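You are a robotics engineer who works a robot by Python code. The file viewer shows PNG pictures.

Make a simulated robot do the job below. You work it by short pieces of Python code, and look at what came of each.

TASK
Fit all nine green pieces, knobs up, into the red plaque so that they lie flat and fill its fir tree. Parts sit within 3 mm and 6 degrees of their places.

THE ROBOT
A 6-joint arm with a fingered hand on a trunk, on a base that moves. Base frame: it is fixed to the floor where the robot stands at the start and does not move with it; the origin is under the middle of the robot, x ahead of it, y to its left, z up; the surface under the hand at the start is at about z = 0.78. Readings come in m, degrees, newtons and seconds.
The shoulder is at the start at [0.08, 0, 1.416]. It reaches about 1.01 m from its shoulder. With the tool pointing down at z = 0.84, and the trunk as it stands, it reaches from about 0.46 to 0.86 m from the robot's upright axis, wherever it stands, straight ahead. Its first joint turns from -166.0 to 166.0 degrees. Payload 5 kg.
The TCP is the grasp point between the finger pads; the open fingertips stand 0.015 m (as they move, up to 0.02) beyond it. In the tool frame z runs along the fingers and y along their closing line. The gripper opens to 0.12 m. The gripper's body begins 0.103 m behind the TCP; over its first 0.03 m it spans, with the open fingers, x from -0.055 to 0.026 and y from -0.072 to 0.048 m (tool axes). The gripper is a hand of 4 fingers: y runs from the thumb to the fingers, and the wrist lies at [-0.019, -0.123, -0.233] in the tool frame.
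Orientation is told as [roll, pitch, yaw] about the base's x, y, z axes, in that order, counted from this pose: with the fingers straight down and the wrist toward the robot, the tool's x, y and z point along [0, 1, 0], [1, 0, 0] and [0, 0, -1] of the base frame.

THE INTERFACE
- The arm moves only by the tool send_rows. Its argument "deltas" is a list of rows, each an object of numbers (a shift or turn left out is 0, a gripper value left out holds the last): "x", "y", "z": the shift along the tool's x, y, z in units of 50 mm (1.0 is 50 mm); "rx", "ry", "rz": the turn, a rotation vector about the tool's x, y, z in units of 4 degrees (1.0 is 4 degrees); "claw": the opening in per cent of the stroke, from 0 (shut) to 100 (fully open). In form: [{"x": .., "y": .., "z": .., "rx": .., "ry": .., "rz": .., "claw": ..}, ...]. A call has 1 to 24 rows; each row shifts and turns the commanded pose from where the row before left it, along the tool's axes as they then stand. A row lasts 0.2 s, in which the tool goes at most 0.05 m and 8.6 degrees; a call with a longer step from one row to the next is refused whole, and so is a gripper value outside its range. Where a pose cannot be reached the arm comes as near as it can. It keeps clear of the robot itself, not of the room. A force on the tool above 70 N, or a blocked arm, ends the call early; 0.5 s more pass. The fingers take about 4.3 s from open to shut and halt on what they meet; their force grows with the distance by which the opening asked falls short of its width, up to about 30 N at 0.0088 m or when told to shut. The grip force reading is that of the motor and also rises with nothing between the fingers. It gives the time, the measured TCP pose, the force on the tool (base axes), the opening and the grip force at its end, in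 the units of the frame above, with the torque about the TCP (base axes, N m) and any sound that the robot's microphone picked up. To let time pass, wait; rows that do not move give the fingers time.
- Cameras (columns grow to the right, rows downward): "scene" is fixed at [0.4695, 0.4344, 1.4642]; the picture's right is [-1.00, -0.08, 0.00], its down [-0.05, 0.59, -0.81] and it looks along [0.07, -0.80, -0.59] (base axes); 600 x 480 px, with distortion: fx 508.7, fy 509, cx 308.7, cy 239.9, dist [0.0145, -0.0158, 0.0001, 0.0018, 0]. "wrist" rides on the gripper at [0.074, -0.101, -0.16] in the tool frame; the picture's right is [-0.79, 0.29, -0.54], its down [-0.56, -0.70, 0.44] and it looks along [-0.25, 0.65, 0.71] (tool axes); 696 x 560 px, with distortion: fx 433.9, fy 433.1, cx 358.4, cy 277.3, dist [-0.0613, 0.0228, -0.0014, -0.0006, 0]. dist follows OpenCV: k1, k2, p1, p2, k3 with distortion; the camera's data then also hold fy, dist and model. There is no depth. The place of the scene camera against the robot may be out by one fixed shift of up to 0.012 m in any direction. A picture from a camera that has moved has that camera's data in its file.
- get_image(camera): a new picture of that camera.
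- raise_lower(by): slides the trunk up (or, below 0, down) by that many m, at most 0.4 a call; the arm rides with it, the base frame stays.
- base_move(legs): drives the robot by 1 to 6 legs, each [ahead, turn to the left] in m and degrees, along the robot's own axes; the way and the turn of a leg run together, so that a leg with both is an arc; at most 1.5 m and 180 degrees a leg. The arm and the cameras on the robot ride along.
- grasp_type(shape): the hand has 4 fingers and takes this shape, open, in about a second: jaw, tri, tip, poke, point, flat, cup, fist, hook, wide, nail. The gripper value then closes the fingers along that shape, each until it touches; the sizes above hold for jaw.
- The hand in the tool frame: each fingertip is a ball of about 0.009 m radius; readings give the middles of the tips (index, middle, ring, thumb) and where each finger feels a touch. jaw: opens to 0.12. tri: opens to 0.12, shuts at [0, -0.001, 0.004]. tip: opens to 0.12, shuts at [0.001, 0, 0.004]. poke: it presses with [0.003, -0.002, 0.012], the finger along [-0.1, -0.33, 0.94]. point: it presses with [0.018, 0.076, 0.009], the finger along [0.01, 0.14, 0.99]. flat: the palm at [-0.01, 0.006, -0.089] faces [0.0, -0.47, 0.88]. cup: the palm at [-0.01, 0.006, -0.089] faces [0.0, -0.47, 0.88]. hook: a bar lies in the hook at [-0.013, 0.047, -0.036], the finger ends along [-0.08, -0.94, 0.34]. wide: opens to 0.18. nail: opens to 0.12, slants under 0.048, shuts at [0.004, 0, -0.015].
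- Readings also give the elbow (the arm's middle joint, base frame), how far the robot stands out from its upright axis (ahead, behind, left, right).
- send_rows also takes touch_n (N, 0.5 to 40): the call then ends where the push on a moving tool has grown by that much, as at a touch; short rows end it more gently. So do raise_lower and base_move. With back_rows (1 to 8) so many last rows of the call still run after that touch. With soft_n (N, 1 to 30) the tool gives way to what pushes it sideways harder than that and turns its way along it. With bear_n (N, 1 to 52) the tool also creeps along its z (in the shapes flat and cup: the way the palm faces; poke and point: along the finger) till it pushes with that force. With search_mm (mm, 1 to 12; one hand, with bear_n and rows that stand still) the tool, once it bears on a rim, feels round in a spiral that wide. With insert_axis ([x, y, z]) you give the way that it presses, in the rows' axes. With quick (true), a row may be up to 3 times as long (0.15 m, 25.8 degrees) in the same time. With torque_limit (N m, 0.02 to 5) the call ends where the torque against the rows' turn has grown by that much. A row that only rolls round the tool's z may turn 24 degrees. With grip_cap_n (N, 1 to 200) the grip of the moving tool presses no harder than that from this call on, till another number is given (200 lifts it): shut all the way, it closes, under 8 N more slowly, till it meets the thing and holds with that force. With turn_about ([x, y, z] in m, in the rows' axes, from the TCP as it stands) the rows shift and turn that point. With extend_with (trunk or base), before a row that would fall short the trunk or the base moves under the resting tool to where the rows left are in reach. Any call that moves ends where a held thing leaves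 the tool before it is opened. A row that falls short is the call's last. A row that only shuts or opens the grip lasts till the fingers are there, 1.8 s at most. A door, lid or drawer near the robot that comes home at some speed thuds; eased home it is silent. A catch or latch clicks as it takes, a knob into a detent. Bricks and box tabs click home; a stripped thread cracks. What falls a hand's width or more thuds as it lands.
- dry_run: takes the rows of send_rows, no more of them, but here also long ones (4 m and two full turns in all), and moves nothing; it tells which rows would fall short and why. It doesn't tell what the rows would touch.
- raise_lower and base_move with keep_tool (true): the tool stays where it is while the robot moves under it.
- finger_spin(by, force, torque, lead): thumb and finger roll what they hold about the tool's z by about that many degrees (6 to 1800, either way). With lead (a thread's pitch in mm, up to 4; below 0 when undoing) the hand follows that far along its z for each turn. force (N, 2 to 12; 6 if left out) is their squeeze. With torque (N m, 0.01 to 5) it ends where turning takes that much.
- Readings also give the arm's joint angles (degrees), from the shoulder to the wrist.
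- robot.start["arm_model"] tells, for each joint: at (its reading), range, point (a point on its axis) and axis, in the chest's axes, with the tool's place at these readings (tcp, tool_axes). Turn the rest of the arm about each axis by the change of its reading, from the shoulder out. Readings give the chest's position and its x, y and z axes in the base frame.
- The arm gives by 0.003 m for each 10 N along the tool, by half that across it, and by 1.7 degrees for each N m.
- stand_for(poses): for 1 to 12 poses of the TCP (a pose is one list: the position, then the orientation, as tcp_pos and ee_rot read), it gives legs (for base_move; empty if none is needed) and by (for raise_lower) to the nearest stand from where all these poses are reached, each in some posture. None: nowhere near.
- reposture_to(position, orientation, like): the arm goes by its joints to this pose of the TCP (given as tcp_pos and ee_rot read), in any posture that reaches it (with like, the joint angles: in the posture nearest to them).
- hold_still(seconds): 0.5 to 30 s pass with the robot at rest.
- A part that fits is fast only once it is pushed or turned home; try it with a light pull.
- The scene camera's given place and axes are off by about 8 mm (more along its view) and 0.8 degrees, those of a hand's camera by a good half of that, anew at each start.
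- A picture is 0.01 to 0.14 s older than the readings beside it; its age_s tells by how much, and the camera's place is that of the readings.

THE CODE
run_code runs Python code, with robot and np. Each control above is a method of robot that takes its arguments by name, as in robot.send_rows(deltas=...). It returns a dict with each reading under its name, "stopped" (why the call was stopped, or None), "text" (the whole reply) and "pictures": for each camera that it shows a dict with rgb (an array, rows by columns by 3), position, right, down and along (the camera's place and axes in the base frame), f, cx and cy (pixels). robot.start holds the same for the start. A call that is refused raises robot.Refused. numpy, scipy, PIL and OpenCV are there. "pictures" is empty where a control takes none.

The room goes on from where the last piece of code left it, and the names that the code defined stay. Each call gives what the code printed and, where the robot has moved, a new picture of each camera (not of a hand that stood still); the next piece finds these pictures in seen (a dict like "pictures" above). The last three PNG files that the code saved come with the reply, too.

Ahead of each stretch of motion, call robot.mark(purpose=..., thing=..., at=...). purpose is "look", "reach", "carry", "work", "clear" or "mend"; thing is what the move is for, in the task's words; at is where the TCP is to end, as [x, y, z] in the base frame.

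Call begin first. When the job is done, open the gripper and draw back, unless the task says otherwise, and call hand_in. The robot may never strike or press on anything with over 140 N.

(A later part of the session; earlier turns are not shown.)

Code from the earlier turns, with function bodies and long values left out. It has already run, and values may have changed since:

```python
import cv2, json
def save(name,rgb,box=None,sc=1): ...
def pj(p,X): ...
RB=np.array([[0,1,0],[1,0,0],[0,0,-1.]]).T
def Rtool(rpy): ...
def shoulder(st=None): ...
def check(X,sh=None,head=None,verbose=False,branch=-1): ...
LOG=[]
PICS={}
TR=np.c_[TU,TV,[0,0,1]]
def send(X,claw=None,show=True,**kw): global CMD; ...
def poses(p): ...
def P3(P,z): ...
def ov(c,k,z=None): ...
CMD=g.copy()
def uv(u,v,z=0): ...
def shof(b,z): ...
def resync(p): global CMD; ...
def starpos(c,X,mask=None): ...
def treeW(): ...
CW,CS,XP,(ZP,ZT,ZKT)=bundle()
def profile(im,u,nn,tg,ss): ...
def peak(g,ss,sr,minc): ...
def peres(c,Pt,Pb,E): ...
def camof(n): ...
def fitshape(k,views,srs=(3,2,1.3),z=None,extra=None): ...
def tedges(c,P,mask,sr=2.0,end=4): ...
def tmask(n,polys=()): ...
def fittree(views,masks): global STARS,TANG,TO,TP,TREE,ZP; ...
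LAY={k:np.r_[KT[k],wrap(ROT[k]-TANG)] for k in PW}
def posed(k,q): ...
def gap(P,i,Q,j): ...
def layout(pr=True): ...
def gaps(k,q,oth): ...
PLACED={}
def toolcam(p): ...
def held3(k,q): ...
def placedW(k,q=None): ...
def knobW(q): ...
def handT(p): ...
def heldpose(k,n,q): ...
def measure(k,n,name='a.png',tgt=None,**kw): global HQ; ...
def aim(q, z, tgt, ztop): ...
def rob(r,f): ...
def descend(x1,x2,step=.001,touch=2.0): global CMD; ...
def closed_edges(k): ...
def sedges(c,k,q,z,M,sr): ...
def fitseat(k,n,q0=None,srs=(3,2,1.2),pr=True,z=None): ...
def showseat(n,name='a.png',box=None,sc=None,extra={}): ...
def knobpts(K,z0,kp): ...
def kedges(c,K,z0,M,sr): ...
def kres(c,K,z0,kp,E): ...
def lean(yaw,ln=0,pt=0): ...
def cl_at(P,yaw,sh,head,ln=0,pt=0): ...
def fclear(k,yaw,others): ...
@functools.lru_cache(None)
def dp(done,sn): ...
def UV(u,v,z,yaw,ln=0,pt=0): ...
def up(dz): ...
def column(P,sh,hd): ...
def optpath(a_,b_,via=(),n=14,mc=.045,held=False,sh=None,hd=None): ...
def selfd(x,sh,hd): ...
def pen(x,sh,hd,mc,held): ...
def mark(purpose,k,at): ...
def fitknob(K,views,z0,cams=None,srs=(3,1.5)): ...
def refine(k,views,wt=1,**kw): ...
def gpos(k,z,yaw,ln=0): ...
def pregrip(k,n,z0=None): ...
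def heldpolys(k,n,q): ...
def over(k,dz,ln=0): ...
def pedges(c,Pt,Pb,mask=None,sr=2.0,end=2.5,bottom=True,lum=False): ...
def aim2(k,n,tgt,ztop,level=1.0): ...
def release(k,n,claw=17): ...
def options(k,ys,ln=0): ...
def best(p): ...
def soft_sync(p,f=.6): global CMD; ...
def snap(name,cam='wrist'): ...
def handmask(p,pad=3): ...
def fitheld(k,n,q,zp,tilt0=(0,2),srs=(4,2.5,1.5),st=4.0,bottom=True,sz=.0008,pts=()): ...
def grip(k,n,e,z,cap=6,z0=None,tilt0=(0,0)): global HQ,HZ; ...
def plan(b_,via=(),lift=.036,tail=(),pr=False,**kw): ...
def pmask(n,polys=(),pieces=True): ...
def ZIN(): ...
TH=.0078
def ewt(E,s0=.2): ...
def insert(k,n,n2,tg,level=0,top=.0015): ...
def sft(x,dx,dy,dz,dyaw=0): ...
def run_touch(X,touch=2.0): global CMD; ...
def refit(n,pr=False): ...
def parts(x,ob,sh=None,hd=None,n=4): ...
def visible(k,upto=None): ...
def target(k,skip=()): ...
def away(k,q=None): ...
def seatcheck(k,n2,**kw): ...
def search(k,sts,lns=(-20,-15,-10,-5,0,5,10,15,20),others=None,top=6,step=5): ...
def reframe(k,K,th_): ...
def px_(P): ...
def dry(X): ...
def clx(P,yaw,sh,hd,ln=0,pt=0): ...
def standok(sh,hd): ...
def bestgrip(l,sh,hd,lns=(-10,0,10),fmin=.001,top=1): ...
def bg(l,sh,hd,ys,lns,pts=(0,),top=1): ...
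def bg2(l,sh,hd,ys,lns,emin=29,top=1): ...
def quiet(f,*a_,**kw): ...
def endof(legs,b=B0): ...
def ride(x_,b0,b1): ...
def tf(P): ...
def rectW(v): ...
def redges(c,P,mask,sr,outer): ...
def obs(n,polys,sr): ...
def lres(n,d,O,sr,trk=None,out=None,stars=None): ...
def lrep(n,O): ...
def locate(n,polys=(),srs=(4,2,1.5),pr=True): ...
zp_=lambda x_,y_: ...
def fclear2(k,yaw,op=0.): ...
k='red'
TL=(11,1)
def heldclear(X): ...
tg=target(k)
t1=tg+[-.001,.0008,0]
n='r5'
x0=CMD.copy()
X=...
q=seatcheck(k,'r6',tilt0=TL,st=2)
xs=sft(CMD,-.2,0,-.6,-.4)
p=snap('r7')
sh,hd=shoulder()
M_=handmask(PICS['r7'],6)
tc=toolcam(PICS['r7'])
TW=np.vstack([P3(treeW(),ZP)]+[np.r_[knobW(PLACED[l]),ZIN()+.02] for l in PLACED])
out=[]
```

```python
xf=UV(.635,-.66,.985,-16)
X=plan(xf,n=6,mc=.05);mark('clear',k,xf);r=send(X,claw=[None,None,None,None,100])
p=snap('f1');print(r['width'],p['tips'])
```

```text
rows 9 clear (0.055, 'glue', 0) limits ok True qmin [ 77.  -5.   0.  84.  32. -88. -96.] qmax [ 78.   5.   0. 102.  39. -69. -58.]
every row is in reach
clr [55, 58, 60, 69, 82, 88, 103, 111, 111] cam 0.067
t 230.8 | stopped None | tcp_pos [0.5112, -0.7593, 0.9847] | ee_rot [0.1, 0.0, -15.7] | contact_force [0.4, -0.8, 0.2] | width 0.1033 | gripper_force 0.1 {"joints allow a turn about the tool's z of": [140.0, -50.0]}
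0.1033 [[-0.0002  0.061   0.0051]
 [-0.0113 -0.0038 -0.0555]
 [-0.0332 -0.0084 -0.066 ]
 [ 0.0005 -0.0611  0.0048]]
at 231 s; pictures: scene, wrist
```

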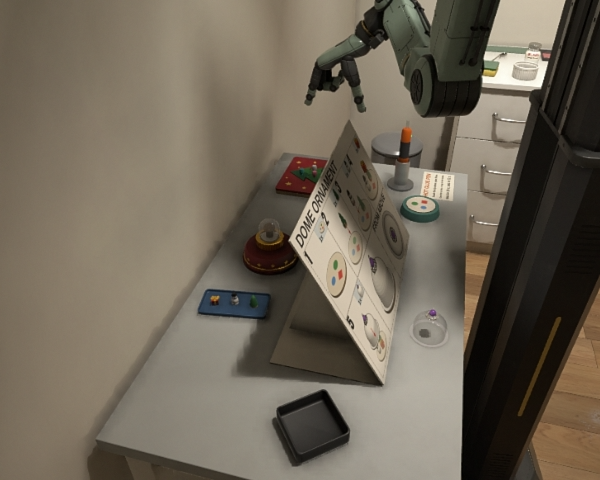

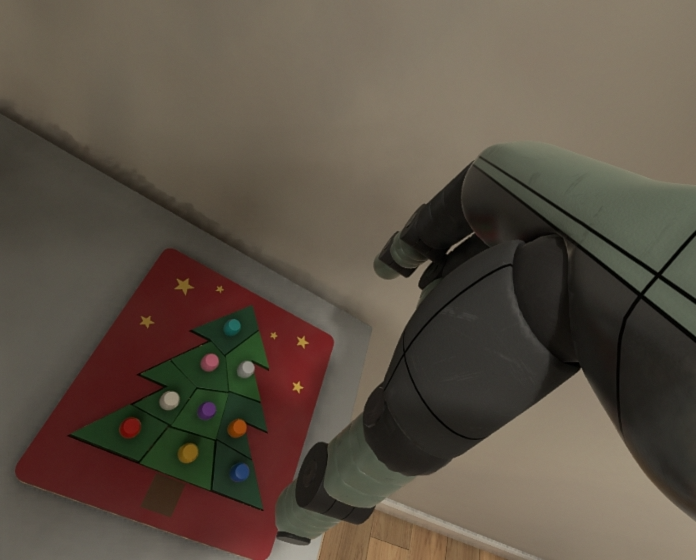

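```python
ims=[robot.get_image(camera='wrist')['pictures']['wrist']['rgb'].astype(float) for _ in range(4)]
p=snap('f2');p['rgb']=np.mean(ims+[p['rgb'].astype(float)],0).round().astype(np.uint8)
c=locate('f2')
for l in PLACED:
    PLACED[l]=fitseat(l,'f2',pr=False);K=quiet(fitknob,knobW(PLACED[l]),['f2'],ZIN())
    print(l,((PLACED[l]-LAY[l])*[1000,1000,1]).round(1),'knob vs outline mm',((K-knobW(PLACED[l]))*1000).round(1))
showseat('f2','a.png',box=(55,290,285,520),sc=4)
s_=robot.get_image(camera='scene')['pictures']['scene']['rgb']
save('b.png',cv2.resize(np.hstack([robot.start['pictures']['scene']['rgb'],s_]),None,fx=1.5,fy=1.5,interpolation=cv2.INTER_CUBIC))
print([ (l.get('t'),l.get('sound')) for l in LOG if any('sound' in str(k_) or 'heard' in str(k_) for k_ in l)])
print(max(np.linalg.norm(l['contact_force']) for l in LOG if l.get('contact_force') is not None))
```

```text
loc f2 [-0.22  1.24  0.47 -0.78  0.2   0.32] stars 5 {} {0: 0.07, 2: 0.11, 3: -0.14} {0: 0.06, 1: -0.04, 2: 0.05}
yellow [-0.5  0.1 -0.1] knob vs outline mm [ 0.1 -0. ]
purple [-0.3 -0.9 -0.3] knob vs outline mm [0.1 0.2]
orange [ 0.2 -1.   0. ] knob vs outline mm [0.4 1. ]
white [ 0.6 -1.   0.7] knob vs outline mm [ 0.3 -0.3]
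grey [ 0.7 -0.2 -0.1] knob vs outline mm [0.1 0.3]
teal [0.7 0.7 0.3] knob vs outline mm [ 0.  -0.3]
blue [ 0.2 -0.4 -0.2] knob vs outline mm [0.7 0.3]
pink [ 0.  -0.8 -1.1] knob vs outline mm [ 0.2 -0.3]
red [0.6 0.4 0.1] knob vs outline mm [ 0.5 -0.2]
[]
1.7117242768623688
at 231 s; pictures: a.png, b.png
```

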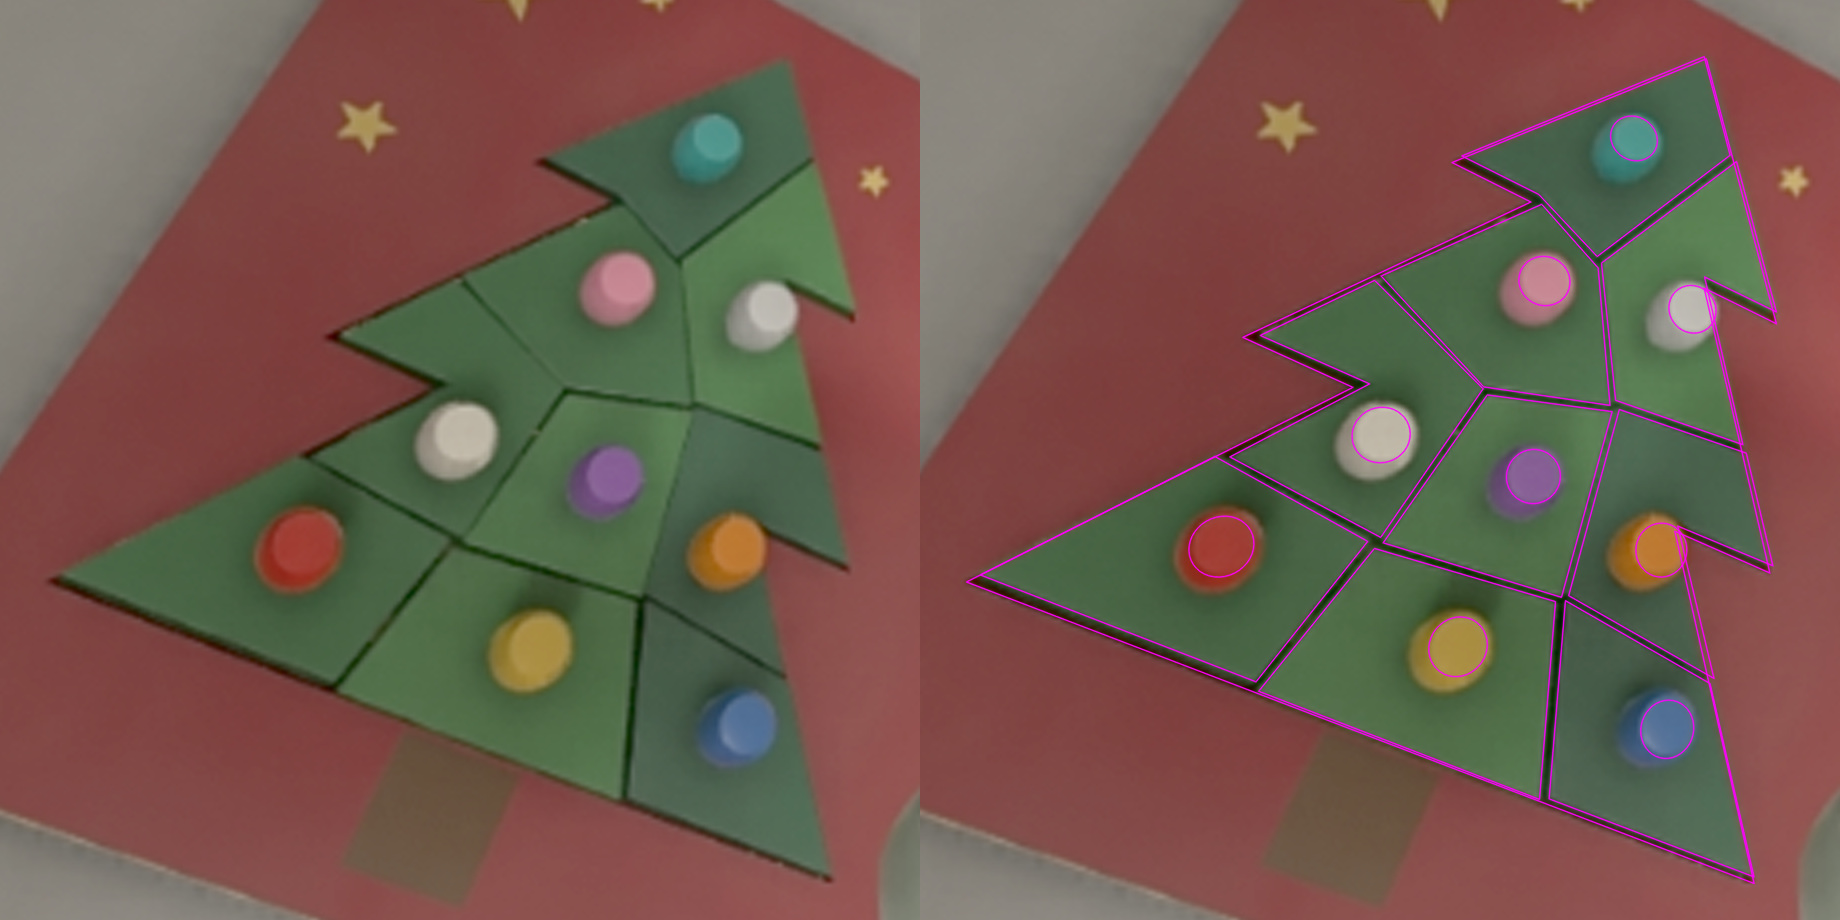

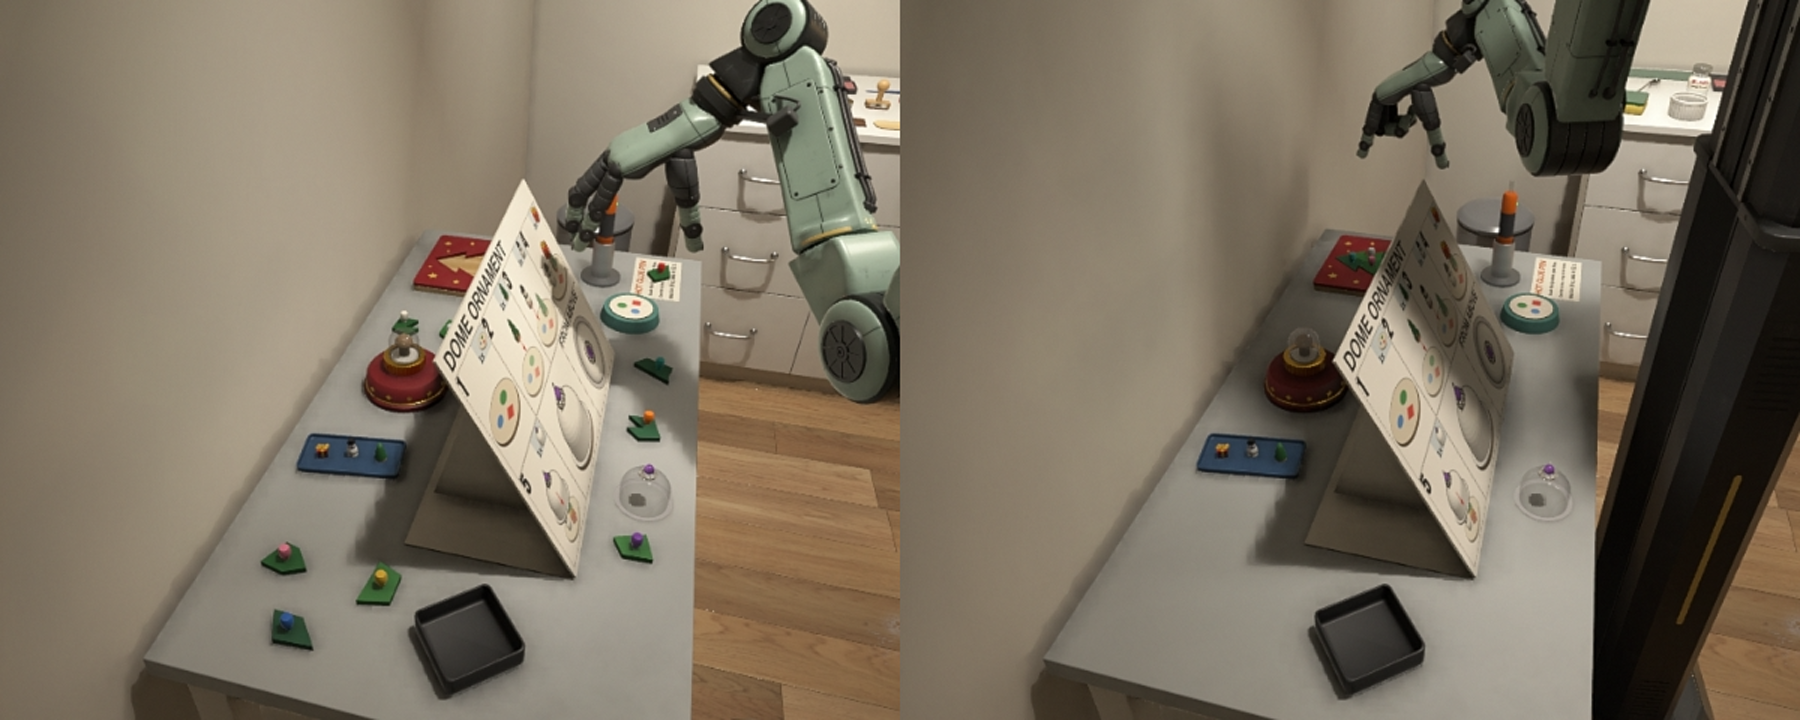

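Request:
hand_in()

```text
Handed in.
```

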